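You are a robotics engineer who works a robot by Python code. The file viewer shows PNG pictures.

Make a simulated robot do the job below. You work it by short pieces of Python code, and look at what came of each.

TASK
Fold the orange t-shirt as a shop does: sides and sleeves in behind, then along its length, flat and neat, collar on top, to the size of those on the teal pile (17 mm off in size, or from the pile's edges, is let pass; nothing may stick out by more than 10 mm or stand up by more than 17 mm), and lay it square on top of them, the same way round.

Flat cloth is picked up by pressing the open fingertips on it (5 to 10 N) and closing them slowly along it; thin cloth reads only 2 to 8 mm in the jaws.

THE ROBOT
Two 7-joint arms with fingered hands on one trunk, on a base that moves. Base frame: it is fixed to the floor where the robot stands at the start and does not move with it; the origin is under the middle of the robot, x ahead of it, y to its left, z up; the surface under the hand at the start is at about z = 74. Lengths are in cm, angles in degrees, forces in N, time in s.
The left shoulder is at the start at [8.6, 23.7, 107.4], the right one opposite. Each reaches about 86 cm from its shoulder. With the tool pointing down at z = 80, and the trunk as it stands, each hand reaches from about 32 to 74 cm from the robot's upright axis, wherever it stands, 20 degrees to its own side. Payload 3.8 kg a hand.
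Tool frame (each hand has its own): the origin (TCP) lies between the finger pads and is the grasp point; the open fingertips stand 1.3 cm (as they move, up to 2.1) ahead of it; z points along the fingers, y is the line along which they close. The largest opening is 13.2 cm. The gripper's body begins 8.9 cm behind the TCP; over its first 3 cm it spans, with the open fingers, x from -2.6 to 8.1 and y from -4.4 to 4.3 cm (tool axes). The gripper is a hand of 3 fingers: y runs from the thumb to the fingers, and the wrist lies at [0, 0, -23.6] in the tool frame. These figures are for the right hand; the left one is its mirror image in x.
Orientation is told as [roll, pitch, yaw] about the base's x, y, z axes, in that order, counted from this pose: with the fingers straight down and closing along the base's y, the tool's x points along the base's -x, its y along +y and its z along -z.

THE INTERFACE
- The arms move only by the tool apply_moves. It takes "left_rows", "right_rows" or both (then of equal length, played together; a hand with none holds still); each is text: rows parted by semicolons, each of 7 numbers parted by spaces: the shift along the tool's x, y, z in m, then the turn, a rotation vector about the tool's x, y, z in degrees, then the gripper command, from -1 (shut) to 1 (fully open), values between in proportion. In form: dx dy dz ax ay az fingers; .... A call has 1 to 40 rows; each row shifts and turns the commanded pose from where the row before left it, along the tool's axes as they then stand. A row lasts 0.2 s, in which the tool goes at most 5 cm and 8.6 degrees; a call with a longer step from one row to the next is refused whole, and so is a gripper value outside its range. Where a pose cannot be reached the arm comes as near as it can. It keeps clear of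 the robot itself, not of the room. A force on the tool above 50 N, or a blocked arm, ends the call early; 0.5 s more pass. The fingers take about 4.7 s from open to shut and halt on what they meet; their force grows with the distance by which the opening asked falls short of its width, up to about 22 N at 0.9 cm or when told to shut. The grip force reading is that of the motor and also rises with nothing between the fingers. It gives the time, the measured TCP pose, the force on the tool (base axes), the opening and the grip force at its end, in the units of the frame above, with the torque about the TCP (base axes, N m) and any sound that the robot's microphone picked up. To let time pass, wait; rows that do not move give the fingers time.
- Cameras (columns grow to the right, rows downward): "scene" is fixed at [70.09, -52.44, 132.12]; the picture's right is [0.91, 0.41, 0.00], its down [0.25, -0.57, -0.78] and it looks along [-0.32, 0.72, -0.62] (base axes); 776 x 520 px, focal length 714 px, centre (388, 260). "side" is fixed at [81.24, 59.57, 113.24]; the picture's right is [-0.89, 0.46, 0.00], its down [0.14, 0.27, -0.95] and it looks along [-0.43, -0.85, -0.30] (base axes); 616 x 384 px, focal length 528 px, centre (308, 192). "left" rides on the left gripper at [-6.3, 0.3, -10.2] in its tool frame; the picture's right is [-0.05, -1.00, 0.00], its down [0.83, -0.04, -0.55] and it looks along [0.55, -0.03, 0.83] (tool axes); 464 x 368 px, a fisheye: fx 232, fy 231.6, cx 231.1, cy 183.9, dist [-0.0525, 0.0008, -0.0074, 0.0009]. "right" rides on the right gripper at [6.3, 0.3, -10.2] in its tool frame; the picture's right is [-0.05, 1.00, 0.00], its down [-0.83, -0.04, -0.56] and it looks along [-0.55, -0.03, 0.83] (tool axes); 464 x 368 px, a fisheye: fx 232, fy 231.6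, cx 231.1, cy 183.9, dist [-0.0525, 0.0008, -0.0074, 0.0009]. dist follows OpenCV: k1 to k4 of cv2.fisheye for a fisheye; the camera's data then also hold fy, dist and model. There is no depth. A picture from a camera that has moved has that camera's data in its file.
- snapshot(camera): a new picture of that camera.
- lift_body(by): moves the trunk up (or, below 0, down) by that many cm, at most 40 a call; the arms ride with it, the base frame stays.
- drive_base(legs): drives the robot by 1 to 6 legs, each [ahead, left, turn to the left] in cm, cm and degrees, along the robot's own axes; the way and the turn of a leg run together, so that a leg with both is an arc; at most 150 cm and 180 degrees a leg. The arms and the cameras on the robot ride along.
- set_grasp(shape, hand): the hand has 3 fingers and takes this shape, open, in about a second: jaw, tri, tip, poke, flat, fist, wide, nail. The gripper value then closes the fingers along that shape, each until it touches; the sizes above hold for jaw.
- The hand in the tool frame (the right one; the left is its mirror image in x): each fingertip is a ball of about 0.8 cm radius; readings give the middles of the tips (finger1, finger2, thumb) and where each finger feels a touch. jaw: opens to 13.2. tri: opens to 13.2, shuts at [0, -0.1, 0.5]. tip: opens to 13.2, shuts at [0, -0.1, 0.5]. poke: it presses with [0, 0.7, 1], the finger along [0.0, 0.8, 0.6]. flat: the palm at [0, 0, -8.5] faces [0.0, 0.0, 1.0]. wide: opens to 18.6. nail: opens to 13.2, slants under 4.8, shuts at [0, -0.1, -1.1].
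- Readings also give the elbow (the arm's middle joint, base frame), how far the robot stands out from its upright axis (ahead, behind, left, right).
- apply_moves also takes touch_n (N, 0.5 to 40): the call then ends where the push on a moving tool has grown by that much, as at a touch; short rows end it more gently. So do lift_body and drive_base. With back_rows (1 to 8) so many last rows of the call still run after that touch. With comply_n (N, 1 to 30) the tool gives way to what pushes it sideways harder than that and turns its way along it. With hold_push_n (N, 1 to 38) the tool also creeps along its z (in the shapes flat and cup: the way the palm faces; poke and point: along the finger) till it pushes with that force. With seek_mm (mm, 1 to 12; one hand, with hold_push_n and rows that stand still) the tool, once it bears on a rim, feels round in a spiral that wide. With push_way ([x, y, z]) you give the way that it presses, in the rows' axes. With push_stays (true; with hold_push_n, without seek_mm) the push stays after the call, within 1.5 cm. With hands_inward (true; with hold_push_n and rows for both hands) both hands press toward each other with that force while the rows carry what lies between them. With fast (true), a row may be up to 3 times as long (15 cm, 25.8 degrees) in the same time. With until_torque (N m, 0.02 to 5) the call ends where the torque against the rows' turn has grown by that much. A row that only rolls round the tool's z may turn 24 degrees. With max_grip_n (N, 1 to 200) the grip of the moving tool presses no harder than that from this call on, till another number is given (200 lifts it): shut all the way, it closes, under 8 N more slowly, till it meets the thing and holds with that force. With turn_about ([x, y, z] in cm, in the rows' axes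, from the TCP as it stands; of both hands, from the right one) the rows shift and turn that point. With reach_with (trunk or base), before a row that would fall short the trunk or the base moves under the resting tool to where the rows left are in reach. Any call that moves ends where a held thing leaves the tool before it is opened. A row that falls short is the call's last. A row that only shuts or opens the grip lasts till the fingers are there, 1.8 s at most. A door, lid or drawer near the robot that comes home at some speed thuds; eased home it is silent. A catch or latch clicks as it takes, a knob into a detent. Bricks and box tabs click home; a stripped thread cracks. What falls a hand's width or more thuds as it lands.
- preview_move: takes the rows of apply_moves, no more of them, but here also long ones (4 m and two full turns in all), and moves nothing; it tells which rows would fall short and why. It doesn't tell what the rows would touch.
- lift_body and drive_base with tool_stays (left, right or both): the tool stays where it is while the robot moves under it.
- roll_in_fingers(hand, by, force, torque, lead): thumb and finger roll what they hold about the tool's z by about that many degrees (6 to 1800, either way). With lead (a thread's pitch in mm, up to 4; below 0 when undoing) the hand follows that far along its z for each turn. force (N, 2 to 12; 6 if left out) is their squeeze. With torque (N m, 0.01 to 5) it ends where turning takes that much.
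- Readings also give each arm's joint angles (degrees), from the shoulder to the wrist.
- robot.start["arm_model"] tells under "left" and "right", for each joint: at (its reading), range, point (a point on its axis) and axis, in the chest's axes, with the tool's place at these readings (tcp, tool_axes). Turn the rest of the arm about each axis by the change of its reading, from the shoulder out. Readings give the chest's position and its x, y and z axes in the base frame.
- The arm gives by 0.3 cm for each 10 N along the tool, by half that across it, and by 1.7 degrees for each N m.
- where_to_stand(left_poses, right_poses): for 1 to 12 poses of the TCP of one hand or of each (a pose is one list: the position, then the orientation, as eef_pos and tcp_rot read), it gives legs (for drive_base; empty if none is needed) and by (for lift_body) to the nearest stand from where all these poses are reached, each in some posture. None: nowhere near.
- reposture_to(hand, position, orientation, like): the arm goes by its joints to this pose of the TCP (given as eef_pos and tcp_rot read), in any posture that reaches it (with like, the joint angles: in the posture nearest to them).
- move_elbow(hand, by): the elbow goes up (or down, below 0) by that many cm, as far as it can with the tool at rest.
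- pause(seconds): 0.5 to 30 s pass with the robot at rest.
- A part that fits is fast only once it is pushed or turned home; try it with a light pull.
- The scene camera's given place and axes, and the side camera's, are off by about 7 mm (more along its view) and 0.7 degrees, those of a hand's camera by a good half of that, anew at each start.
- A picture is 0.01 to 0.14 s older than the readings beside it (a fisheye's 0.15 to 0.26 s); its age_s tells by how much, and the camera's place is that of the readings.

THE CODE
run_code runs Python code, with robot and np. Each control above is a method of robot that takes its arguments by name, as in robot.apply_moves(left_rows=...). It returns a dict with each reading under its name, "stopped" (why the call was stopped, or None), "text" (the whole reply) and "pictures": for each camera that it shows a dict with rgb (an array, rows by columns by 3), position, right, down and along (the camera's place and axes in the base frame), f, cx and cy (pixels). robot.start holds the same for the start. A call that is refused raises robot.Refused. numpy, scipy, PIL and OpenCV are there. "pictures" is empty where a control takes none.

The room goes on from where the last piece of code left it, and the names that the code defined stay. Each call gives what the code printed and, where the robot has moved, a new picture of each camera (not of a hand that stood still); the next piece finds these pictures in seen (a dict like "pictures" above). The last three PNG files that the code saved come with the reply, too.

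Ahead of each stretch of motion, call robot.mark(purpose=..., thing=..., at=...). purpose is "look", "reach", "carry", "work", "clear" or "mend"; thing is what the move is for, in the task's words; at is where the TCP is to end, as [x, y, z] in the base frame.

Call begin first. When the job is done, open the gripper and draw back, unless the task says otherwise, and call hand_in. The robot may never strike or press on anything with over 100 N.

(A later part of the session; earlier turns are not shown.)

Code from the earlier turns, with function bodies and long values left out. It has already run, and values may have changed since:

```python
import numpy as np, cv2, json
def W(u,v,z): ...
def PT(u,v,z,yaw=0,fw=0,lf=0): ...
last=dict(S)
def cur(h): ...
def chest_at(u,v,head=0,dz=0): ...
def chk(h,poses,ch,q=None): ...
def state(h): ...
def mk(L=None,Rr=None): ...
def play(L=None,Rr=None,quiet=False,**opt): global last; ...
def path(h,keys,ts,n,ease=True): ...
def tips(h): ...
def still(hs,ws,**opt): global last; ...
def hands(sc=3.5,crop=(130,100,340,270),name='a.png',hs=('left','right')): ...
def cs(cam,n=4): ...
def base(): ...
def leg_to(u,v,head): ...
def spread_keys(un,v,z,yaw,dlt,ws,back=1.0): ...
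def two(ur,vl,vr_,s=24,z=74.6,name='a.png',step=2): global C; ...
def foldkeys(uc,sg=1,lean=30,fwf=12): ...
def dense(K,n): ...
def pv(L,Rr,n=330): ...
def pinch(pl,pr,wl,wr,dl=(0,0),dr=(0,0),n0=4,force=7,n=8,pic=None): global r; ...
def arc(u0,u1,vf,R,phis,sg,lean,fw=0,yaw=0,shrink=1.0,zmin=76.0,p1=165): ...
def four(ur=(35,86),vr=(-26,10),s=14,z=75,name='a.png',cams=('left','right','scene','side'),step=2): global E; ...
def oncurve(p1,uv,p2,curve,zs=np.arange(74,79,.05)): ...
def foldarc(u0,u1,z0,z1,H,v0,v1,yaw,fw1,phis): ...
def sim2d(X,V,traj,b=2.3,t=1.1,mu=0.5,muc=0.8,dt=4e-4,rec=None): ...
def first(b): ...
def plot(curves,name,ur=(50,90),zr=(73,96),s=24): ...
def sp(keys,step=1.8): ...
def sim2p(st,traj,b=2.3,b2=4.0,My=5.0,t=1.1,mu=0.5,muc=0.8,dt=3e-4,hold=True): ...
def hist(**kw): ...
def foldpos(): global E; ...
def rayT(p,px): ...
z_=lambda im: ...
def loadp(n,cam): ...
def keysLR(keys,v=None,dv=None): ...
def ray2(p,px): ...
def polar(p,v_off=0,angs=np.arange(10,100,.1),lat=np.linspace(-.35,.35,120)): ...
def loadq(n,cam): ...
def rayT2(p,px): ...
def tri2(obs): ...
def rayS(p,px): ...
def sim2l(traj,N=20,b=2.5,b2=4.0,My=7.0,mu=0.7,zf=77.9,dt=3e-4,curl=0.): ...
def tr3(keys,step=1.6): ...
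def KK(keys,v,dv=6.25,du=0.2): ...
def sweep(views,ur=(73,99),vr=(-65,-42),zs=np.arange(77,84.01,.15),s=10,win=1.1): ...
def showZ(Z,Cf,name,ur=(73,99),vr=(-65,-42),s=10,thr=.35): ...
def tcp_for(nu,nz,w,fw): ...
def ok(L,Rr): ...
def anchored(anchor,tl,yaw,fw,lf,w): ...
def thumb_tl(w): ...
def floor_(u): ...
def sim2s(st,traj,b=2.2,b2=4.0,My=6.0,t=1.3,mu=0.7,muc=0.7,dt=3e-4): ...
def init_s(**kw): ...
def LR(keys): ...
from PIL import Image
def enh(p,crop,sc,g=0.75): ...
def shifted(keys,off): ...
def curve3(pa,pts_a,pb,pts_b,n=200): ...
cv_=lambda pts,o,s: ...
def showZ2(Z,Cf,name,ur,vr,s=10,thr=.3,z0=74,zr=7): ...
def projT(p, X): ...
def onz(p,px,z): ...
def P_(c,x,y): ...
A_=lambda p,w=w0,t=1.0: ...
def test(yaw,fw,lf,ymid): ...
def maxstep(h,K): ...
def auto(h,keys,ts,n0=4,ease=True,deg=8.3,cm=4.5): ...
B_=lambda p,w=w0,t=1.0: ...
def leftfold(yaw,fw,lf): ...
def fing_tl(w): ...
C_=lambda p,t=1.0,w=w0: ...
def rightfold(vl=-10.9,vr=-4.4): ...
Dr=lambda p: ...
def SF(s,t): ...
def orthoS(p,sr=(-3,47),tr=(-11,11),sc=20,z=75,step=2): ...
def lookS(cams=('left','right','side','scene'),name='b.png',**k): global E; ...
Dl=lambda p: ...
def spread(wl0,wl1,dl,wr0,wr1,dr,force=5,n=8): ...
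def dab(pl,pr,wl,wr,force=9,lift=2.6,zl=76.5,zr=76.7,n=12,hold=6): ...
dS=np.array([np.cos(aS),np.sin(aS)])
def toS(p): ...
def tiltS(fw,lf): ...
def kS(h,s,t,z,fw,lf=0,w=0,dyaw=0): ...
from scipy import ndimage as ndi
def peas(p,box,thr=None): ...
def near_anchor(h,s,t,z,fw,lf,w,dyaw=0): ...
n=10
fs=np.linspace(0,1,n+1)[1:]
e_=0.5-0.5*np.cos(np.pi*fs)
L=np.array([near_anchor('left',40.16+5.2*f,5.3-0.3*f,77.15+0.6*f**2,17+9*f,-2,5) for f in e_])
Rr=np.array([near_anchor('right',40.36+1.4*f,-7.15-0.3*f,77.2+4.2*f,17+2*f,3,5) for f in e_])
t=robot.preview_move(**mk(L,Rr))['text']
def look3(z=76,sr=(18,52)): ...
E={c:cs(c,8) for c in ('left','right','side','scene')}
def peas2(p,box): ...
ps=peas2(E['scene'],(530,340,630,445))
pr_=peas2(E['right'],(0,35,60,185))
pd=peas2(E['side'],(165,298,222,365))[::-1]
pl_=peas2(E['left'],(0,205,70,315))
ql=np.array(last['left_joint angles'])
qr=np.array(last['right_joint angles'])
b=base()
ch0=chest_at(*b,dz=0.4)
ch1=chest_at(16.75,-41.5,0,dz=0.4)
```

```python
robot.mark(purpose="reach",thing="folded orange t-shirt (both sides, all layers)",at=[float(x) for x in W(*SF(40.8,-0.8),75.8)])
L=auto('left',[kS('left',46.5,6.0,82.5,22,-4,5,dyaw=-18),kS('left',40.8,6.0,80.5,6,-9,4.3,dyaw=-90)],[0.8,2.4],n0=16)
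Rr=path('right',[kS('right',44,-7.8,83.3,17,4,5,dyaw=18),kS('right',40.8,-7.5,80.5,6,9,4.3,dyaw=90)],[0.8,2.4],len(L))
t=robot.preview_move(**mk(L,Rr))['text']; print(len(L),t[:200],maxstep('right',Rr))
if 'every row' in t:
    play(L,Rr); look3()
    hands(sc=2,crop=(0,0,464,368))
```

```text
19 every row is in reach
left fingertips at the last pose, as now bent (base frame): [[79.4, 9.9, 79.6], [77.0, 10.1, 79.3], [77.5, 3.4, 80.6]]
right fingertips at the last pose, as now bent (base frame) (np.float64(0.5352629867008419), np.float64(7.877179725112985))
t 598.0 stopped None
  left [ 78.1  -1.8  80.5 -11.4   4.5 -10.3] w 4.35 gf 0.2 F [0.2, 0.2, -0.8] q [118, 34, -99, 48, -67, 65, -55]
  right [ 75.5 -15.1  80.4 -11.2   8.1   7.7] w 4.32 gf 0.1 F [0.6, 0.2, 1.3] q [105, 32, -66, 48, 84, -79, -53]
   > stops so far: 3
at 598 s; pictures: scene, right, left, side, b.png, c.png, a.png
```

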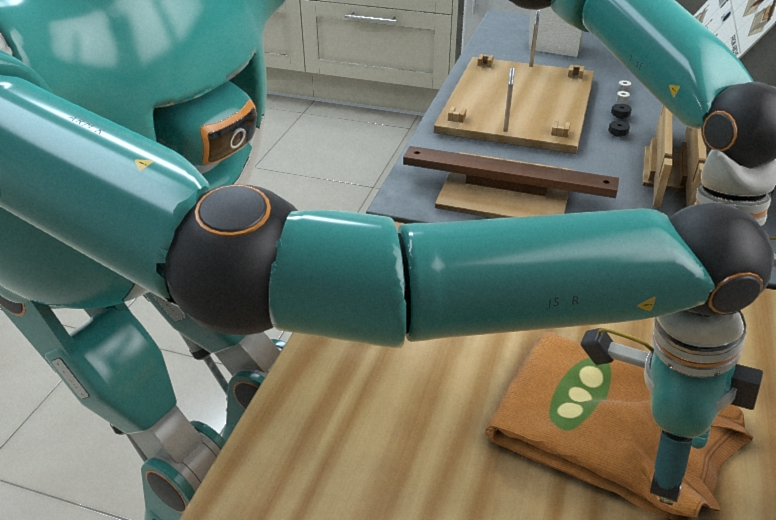

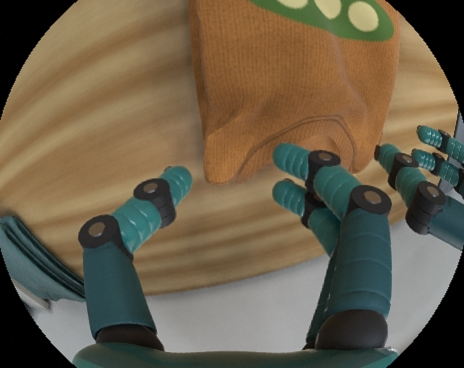

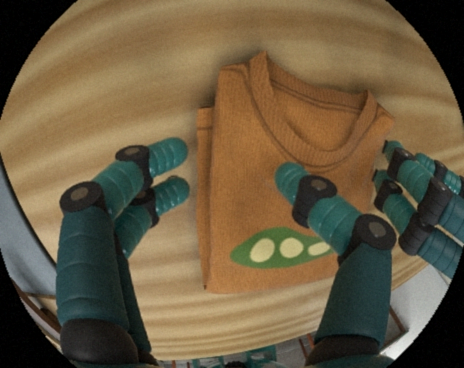

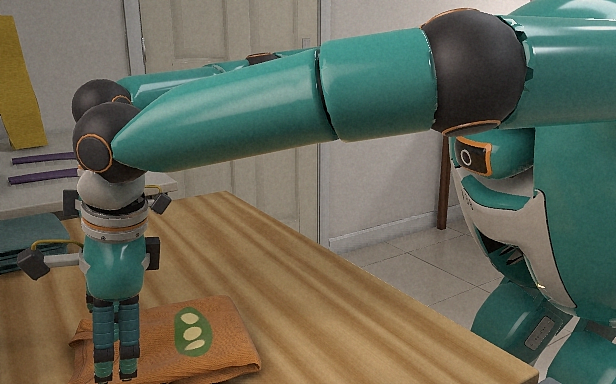

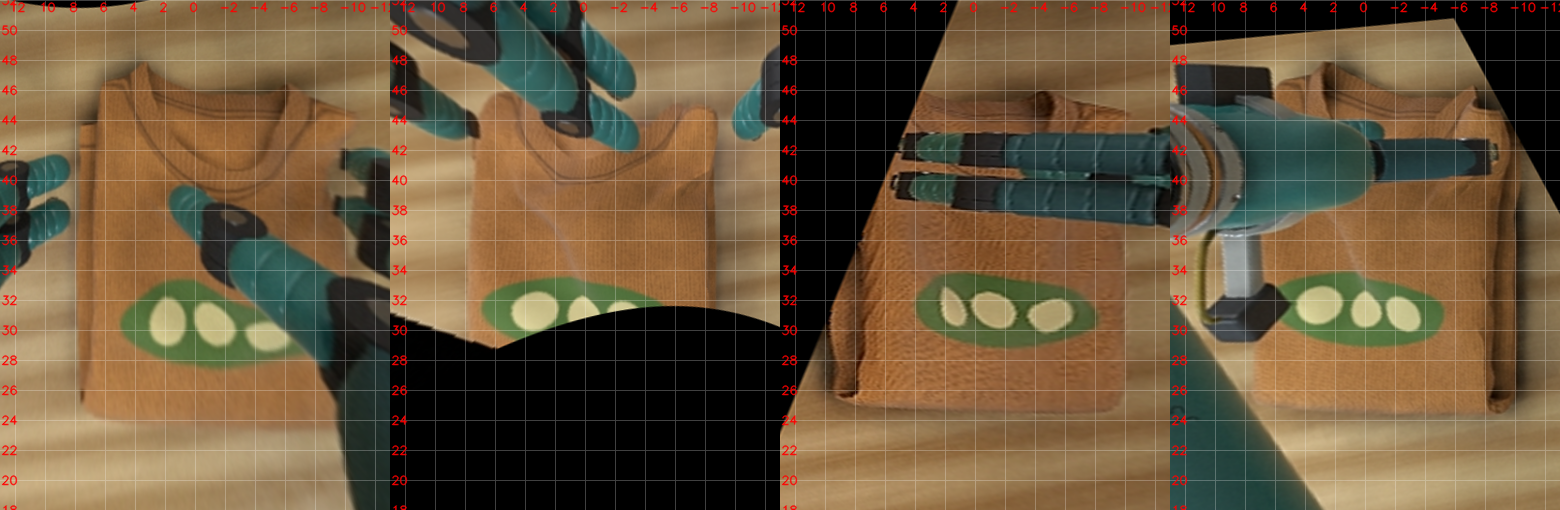

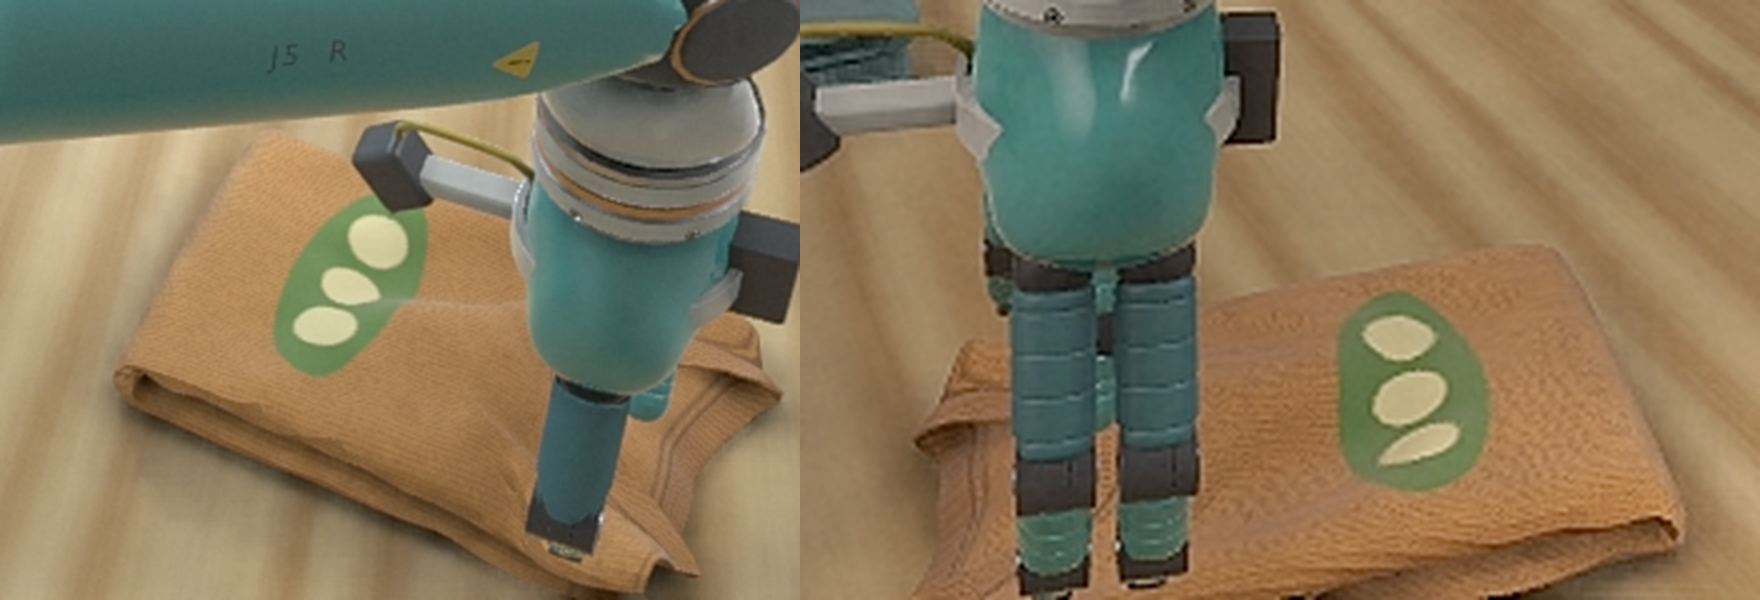

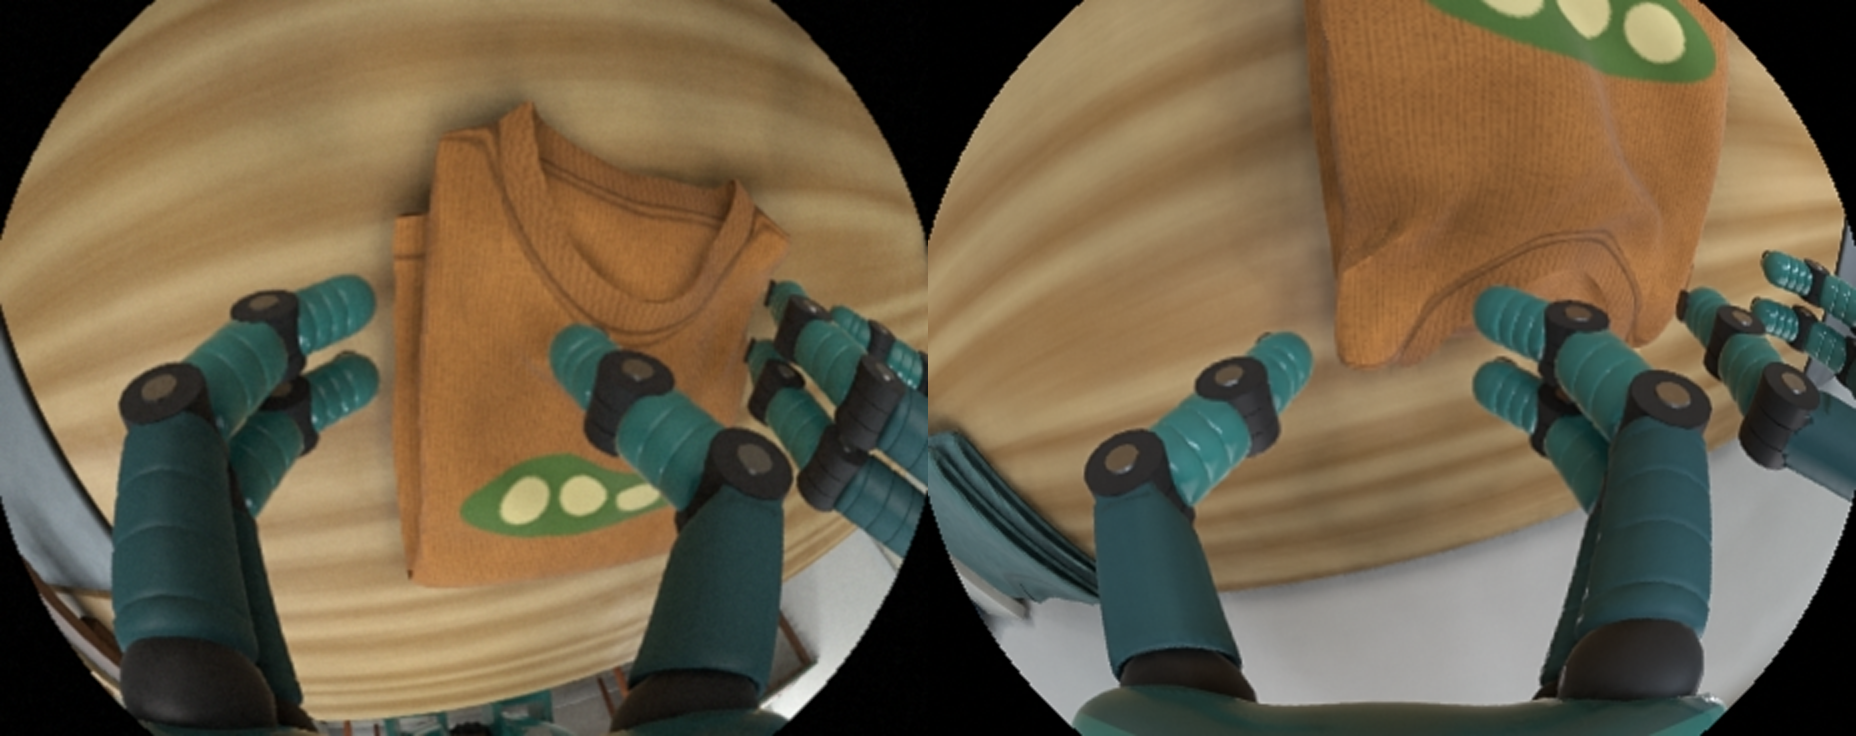

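```python
def ancS(h,which,s,t,z,fw,lf,w,yaw=-11.3):
    tl=fing_tl(w) if which=='f' else thumb_tl(w)
    f_,l_=tiltS(fw,lf)
    return anchored(SF(s,t)+[z],tl,yaw,f_,l_,w)
def down_way(h):
    p,R=cur(h); return [float(x) for x in R.T@np.array([0,0,-1.])]
robot.mark(purpose="mend",thing="folded orange t-shirt (square the top half)",at=[float(x) for x in W(*SF(28.6,4.6),76.5)])
L=path('left',[ancS('left','f',40.6,7.7,78.2,3,-22,6),ancS('left','f',40.6,7.4,76.0,2,-25,6)],[1.3,2],12)
Rr=path('right',[kS('right',35,-1.5,81.3,6,8,1.5,dyaw=90),kS('right',28.8,4.4,79.5,4,6,0.3,dyaw=90)],[1,2],12)
t=robot.preview_move(**mk(L,Rr))['text']; print(t[:400],maxstep('left',L),maxstep('right',Rr))
if 'every row' in t:
    play(L,Rr)
    print([toS(t).round(2) for t in tips('left')],[toS(t).round(2) for t in tips('right')])
    r=still(['left'],[6]*7,hold_push_n=4,push_way=down_way('left'),push_stays=True)
    print([toS(t).round(2) for t in tips('left')])
    look3(); hands(sc=2,crop=(0,0,464,368))
```

```text
every row is in reach
left fingertips at the last pose, as now bent (base frame): [[78.8, 7.4, 76.3], [76.4, 7.5, 76.3], [77.1, 2.0, 79.0]]
right fingertips at the last pose, as now bent (base frame): [[64.8, 9.3, 79.2], [67.2, 9.2, 79.4], [65.5, 3.2, 78.8]] (np.float64(0.6730226139614522), np.float64(2.405455919026472)) (np.float64(1.8596877811084886), np.float64(0.6422647361252969))
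t 600.8 stopped None
  left [ 77.5  -3.7  78.  -11.2  -3.  -24.7] w 5.94 gf 0.0 F [-0.1, 0.6, -0.8] q [109, 34, -89, 40, -57, 65, -68]
  right [ 66.   -1.1  79.6 -11.4   5.    5. ] w 0.45 gf 0.0 F [0.7, 0.0, 0.9] q [107, 28, -72, 73, 82, -81, -23]
   > stops so far: 3
[array([41.76,  7.32, 76.03]), array([39.37,  7.42, 75.89]), array([40.56,  0.47, 79.3 ])] [array([27.6 ,  5.25, 79.16]), array([29.93,  5.33, 79.3 ]), array([28.82,  3.65, 79.16])]
t 602.7 stopped None
  left [ 77.6  -3.6  76.9 -11.1  -2.8 -24.5] w 5.88 gf 0.1 F [-0.9, 1.3, 4.9] q [108, 33, -88, 38, -58, 64, -69]
  right [ 65.9  -1.1  79.6 -11.4   5.    5.1] w 0.3 gf 0.0 F [0.6, -0.1, 0.8] q [107, 28, -72, 72, 82, -81, -23]
   > stops so far: 3
[array([41.83,  7.45, 74.96]), array([39.38,  7.38, 74.96]), array([40.63,  0.59, 78.19])]
at 603 s; pictures: scene, right, left, side, b.png, c.png, a.png
```

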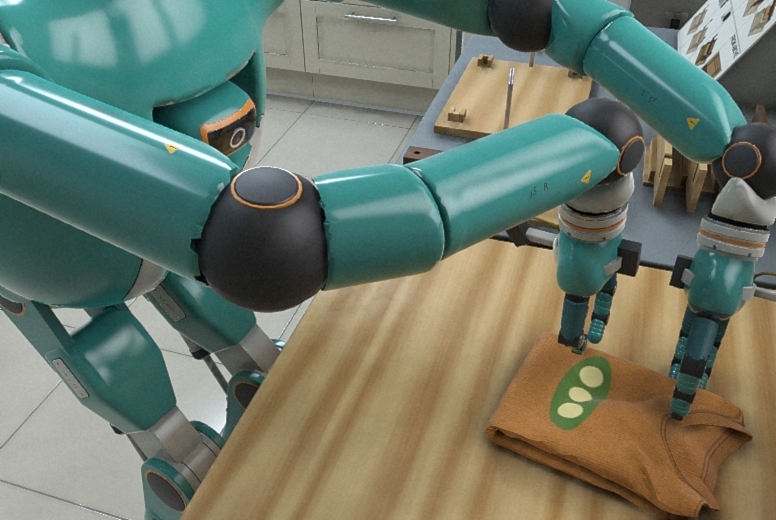

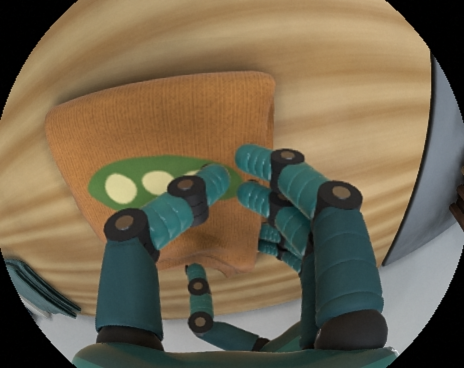

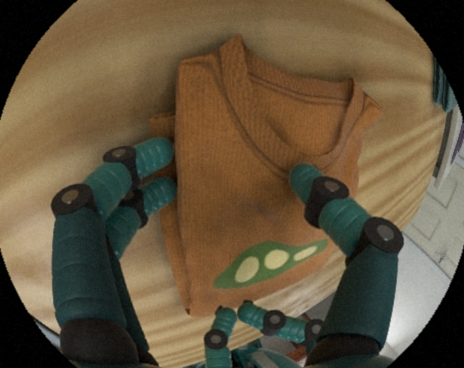

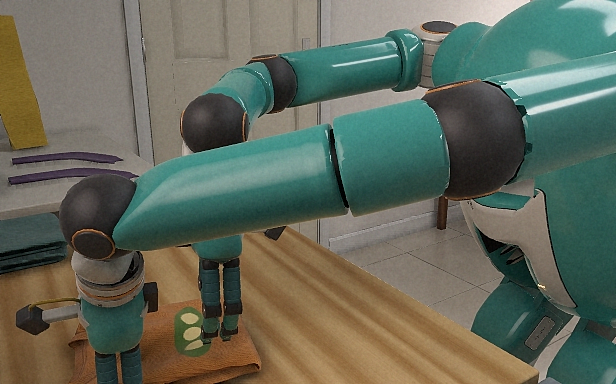

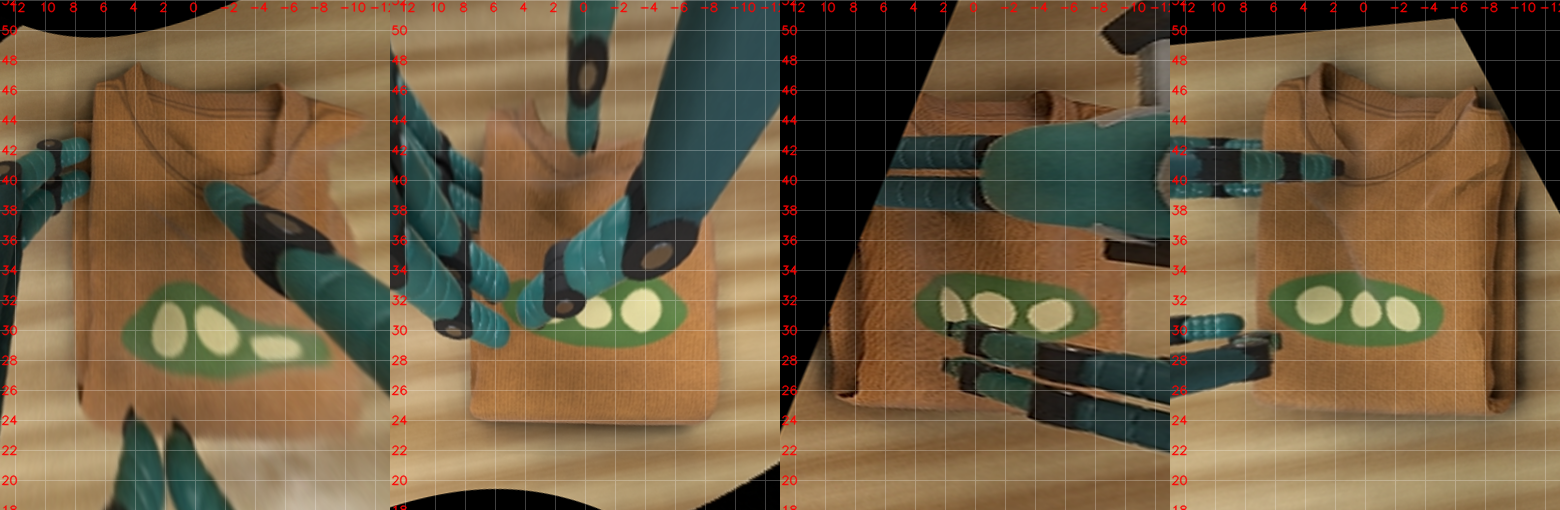

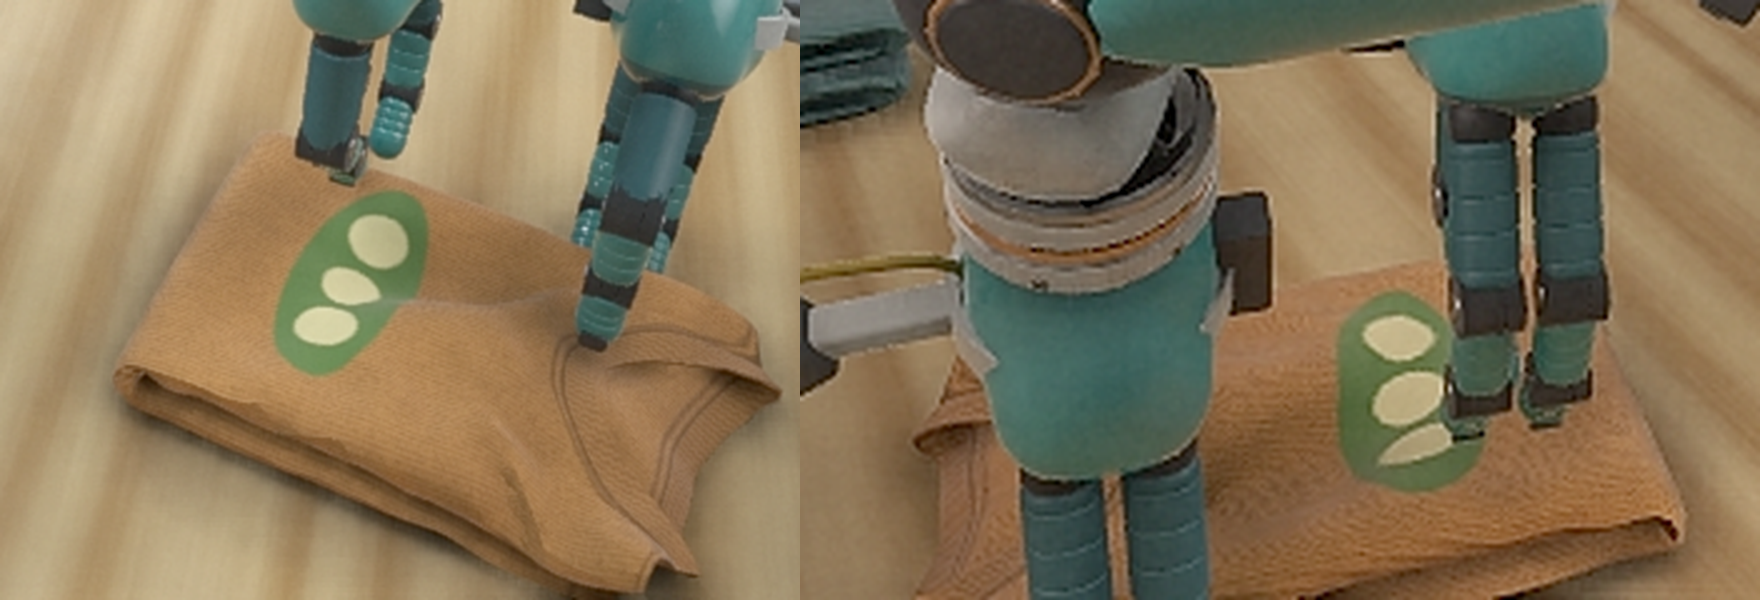

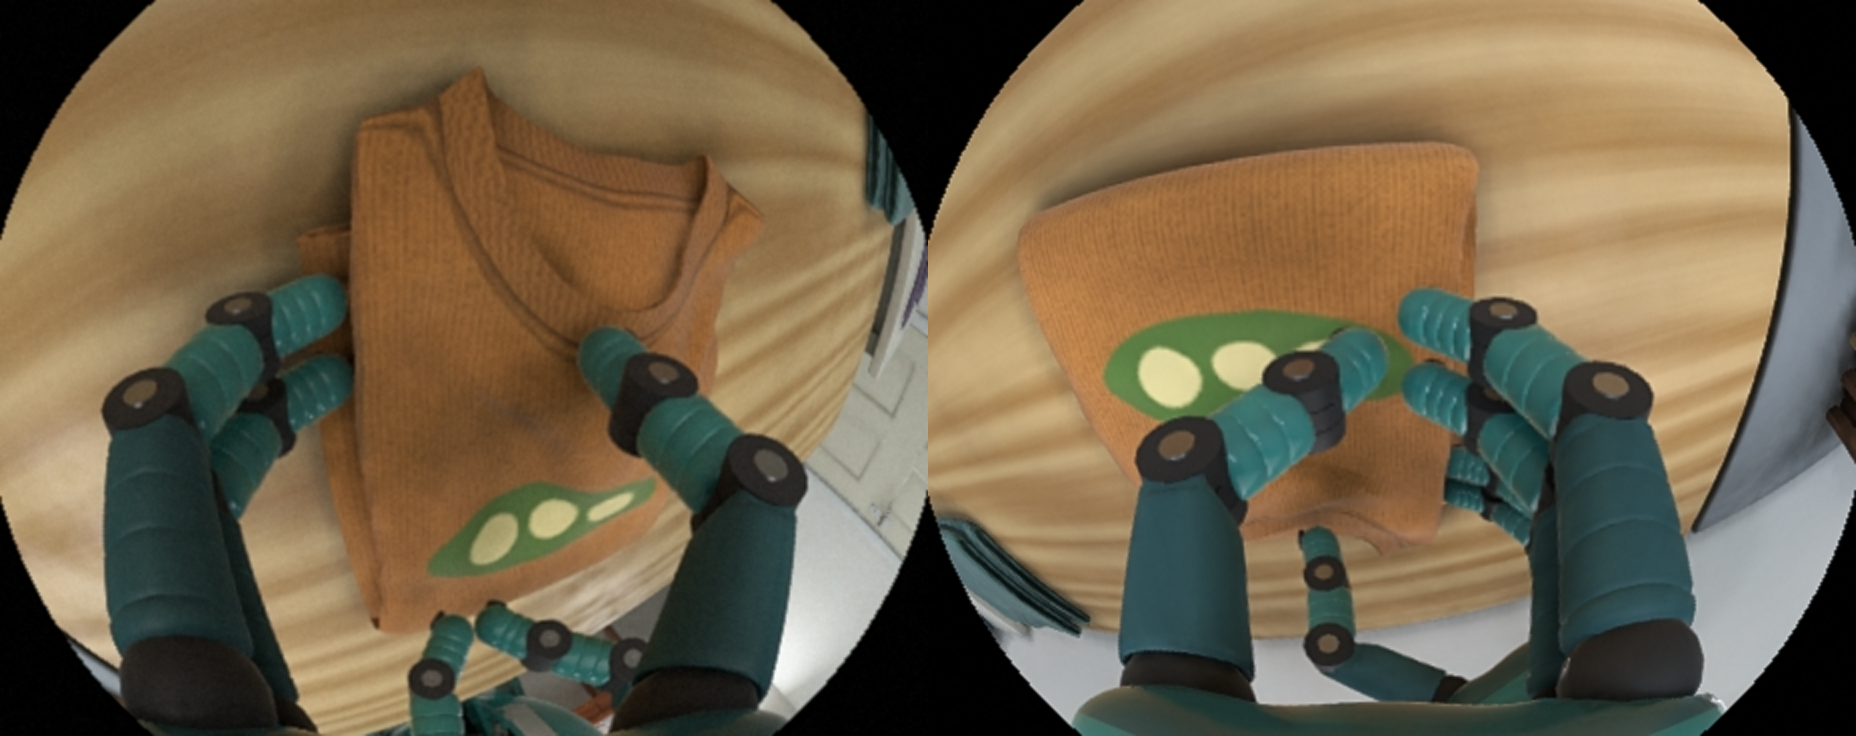

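```python
Rr=path('right',[kS('right',29.0,4.6,77.0,3,4,0.3,dyaw=90)],[1],4)
play(None,Rr)
r=still(['right'],[0.3]*6,hold_push_n=2)
print([toS(t).round(2) for t in tips('right')])
s0=state('right'); K=[]
for f in [.12,.3,.5,.7,.88,1,1]:
    q=s0.copy(); q[:2]-=dS*2.0*f; q[3]+=3*f; K.append(q)
play(None,np.array(K),hold_push_n=2)
print([toS(t).round(2) for t in tips('right')])
look3(); hands(sc=2,crop=(0,0,464,368))
```

```text
t 604.1 stopped None
  left [ 77.5  -3.7  77.  -11.2  -2.9 -24.5] w 6.0 gf 0.0 F [-0.8, 0.3, 4.6] q [108, 33, -89, 39, -58, 64, -69]
  right [ 66.2  -1.   76.9 -11.3   3.7   3.2] w 0.3 gf 0.0 F [0.4, 0.1, 1.4] q [106, 25, -74, 68, 80, -81, -25]
   > stops so far: 3
t 605.4 stopped None
  left [ 77.5  -3.7  77.  -11.2  -2.9 -24.5] w 5.97 gf 0.1 F [-0.6, 0.3, 4.0] q [108, 33, -88, 38, -58, 64, -69]
  right [ 66.2  -1.   76.8 -11.4   3.8   3.2] w 0.3 gf 0.1 F [0.6, 0.2, 1.2] q [106, 25, -74, 67, 80, -81, -25]
   > stops so far: 3
[array([27.77,  5.66, 76.3 ]), array([30.2 ,  5.59, 76.45]), array([28.99,  3.65, 76.31])]
t 607.3 stopped None
  left [ 77.5  -3.7  77.  -11.2  -2.9 -24.5] w 5.97 gf 0.1 F [-0.5, 0.3, 4.2] q [108, 33, -88, 38, -58, 64, -69]
  right [64.3 -0.6 76.7 -8.1  3.6  3.3] w 0.3 gf 0.1 F [1.6, 0.1, 1.5] q [105, 26, -74, 74, 80, -81, -24]
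   > stops so far: 3
[array([25.74,  5.57, 76.22]), array([28.18,  5.64, 76.37]), array([27.08,  3.64, 76.24])]
at 607 s; pictures: scene, right, side, b.png, c.png, a.png
```

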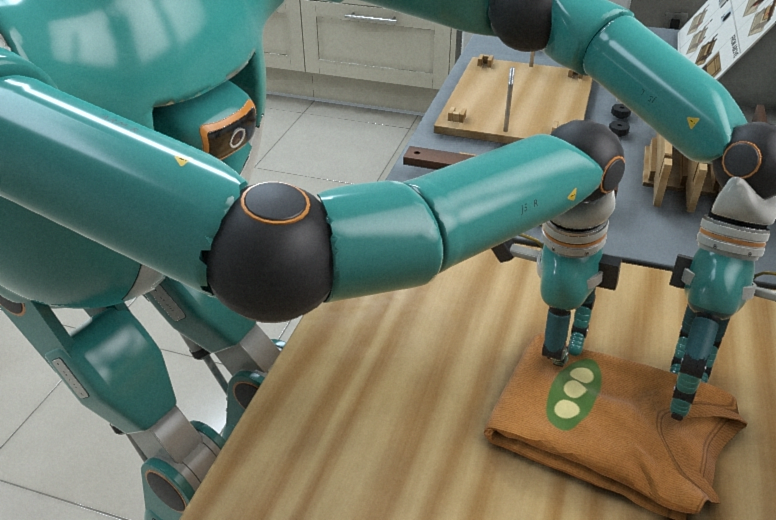

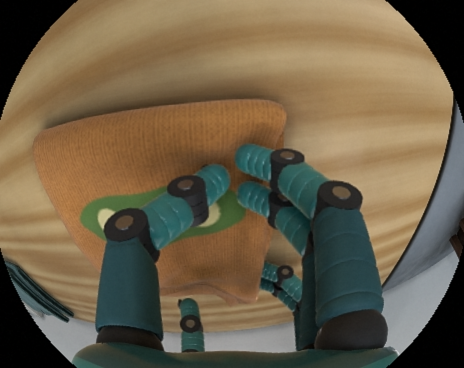

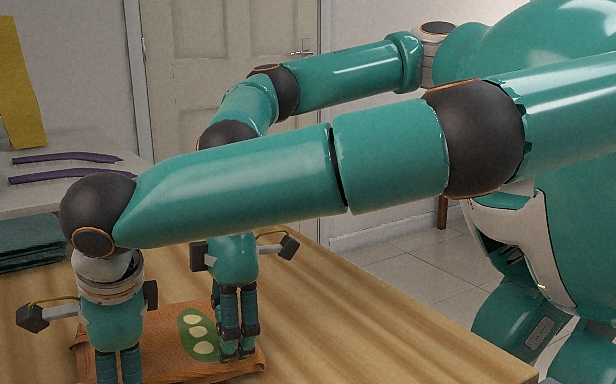

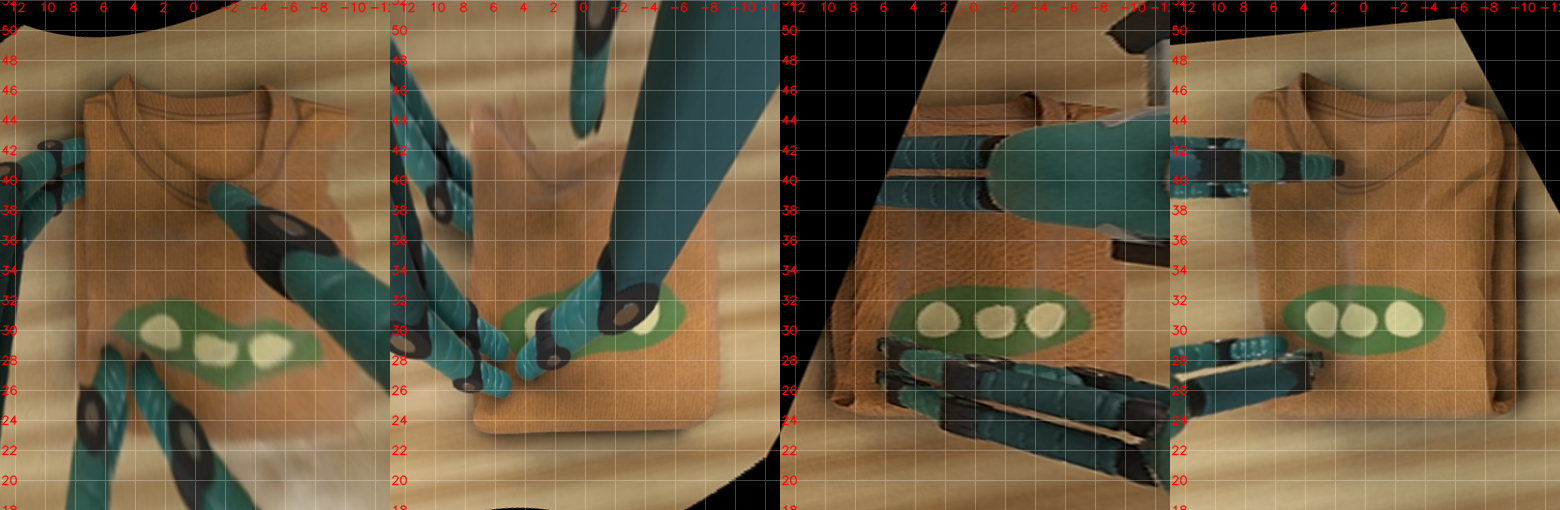

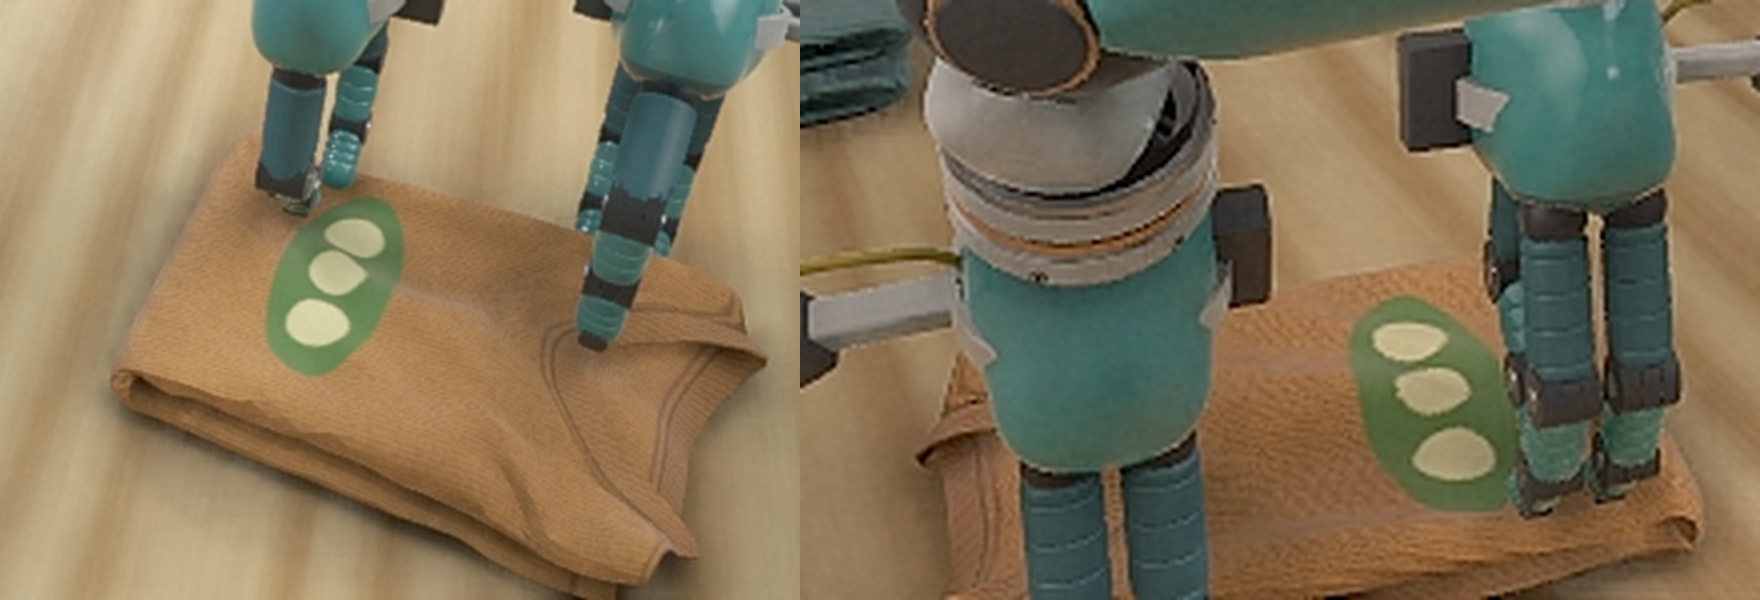

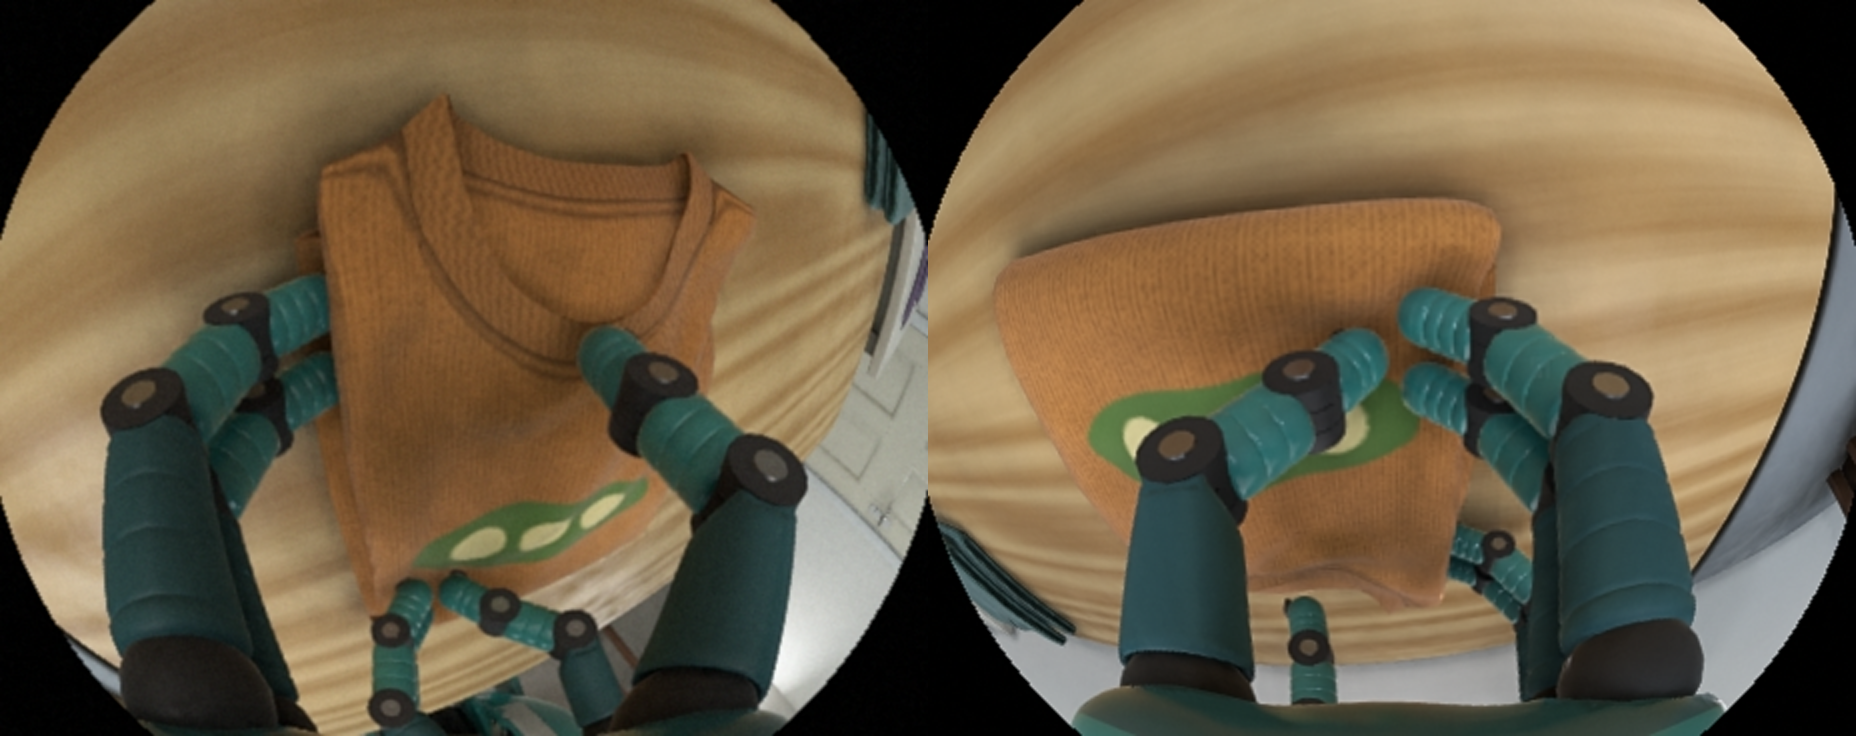

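```python
print(last['clock'],toS(state('left')).round(1),toS(state('right')).round(1))
E={c:cs(c,8) for c in ('left','right','side','scene')}
Image.fromarray(np.array(enh(E['scene'],(470,310,770,520),5,g=1.0))).save('c.png')
Image.fromarray(np.array(enh(E['side'],(60,274,280,384),7,g=.8))).save('a.png')
Image.fromarray(np.hstack([orthoS(E[c],sr=(21,50),tr=(-11,11),sc=26,z=75.5,step=1) for c in ('left','right','scene')])).save('b.png')
```

```text
607.3 [ 40.6   4.1  77.  -11.2  -2.9 -24.5   6. ] [27.   4.6 76.7 -8.1  3.6  3.3  0.3]
at 607 s; pictures: c.png, a.png, b.png
```

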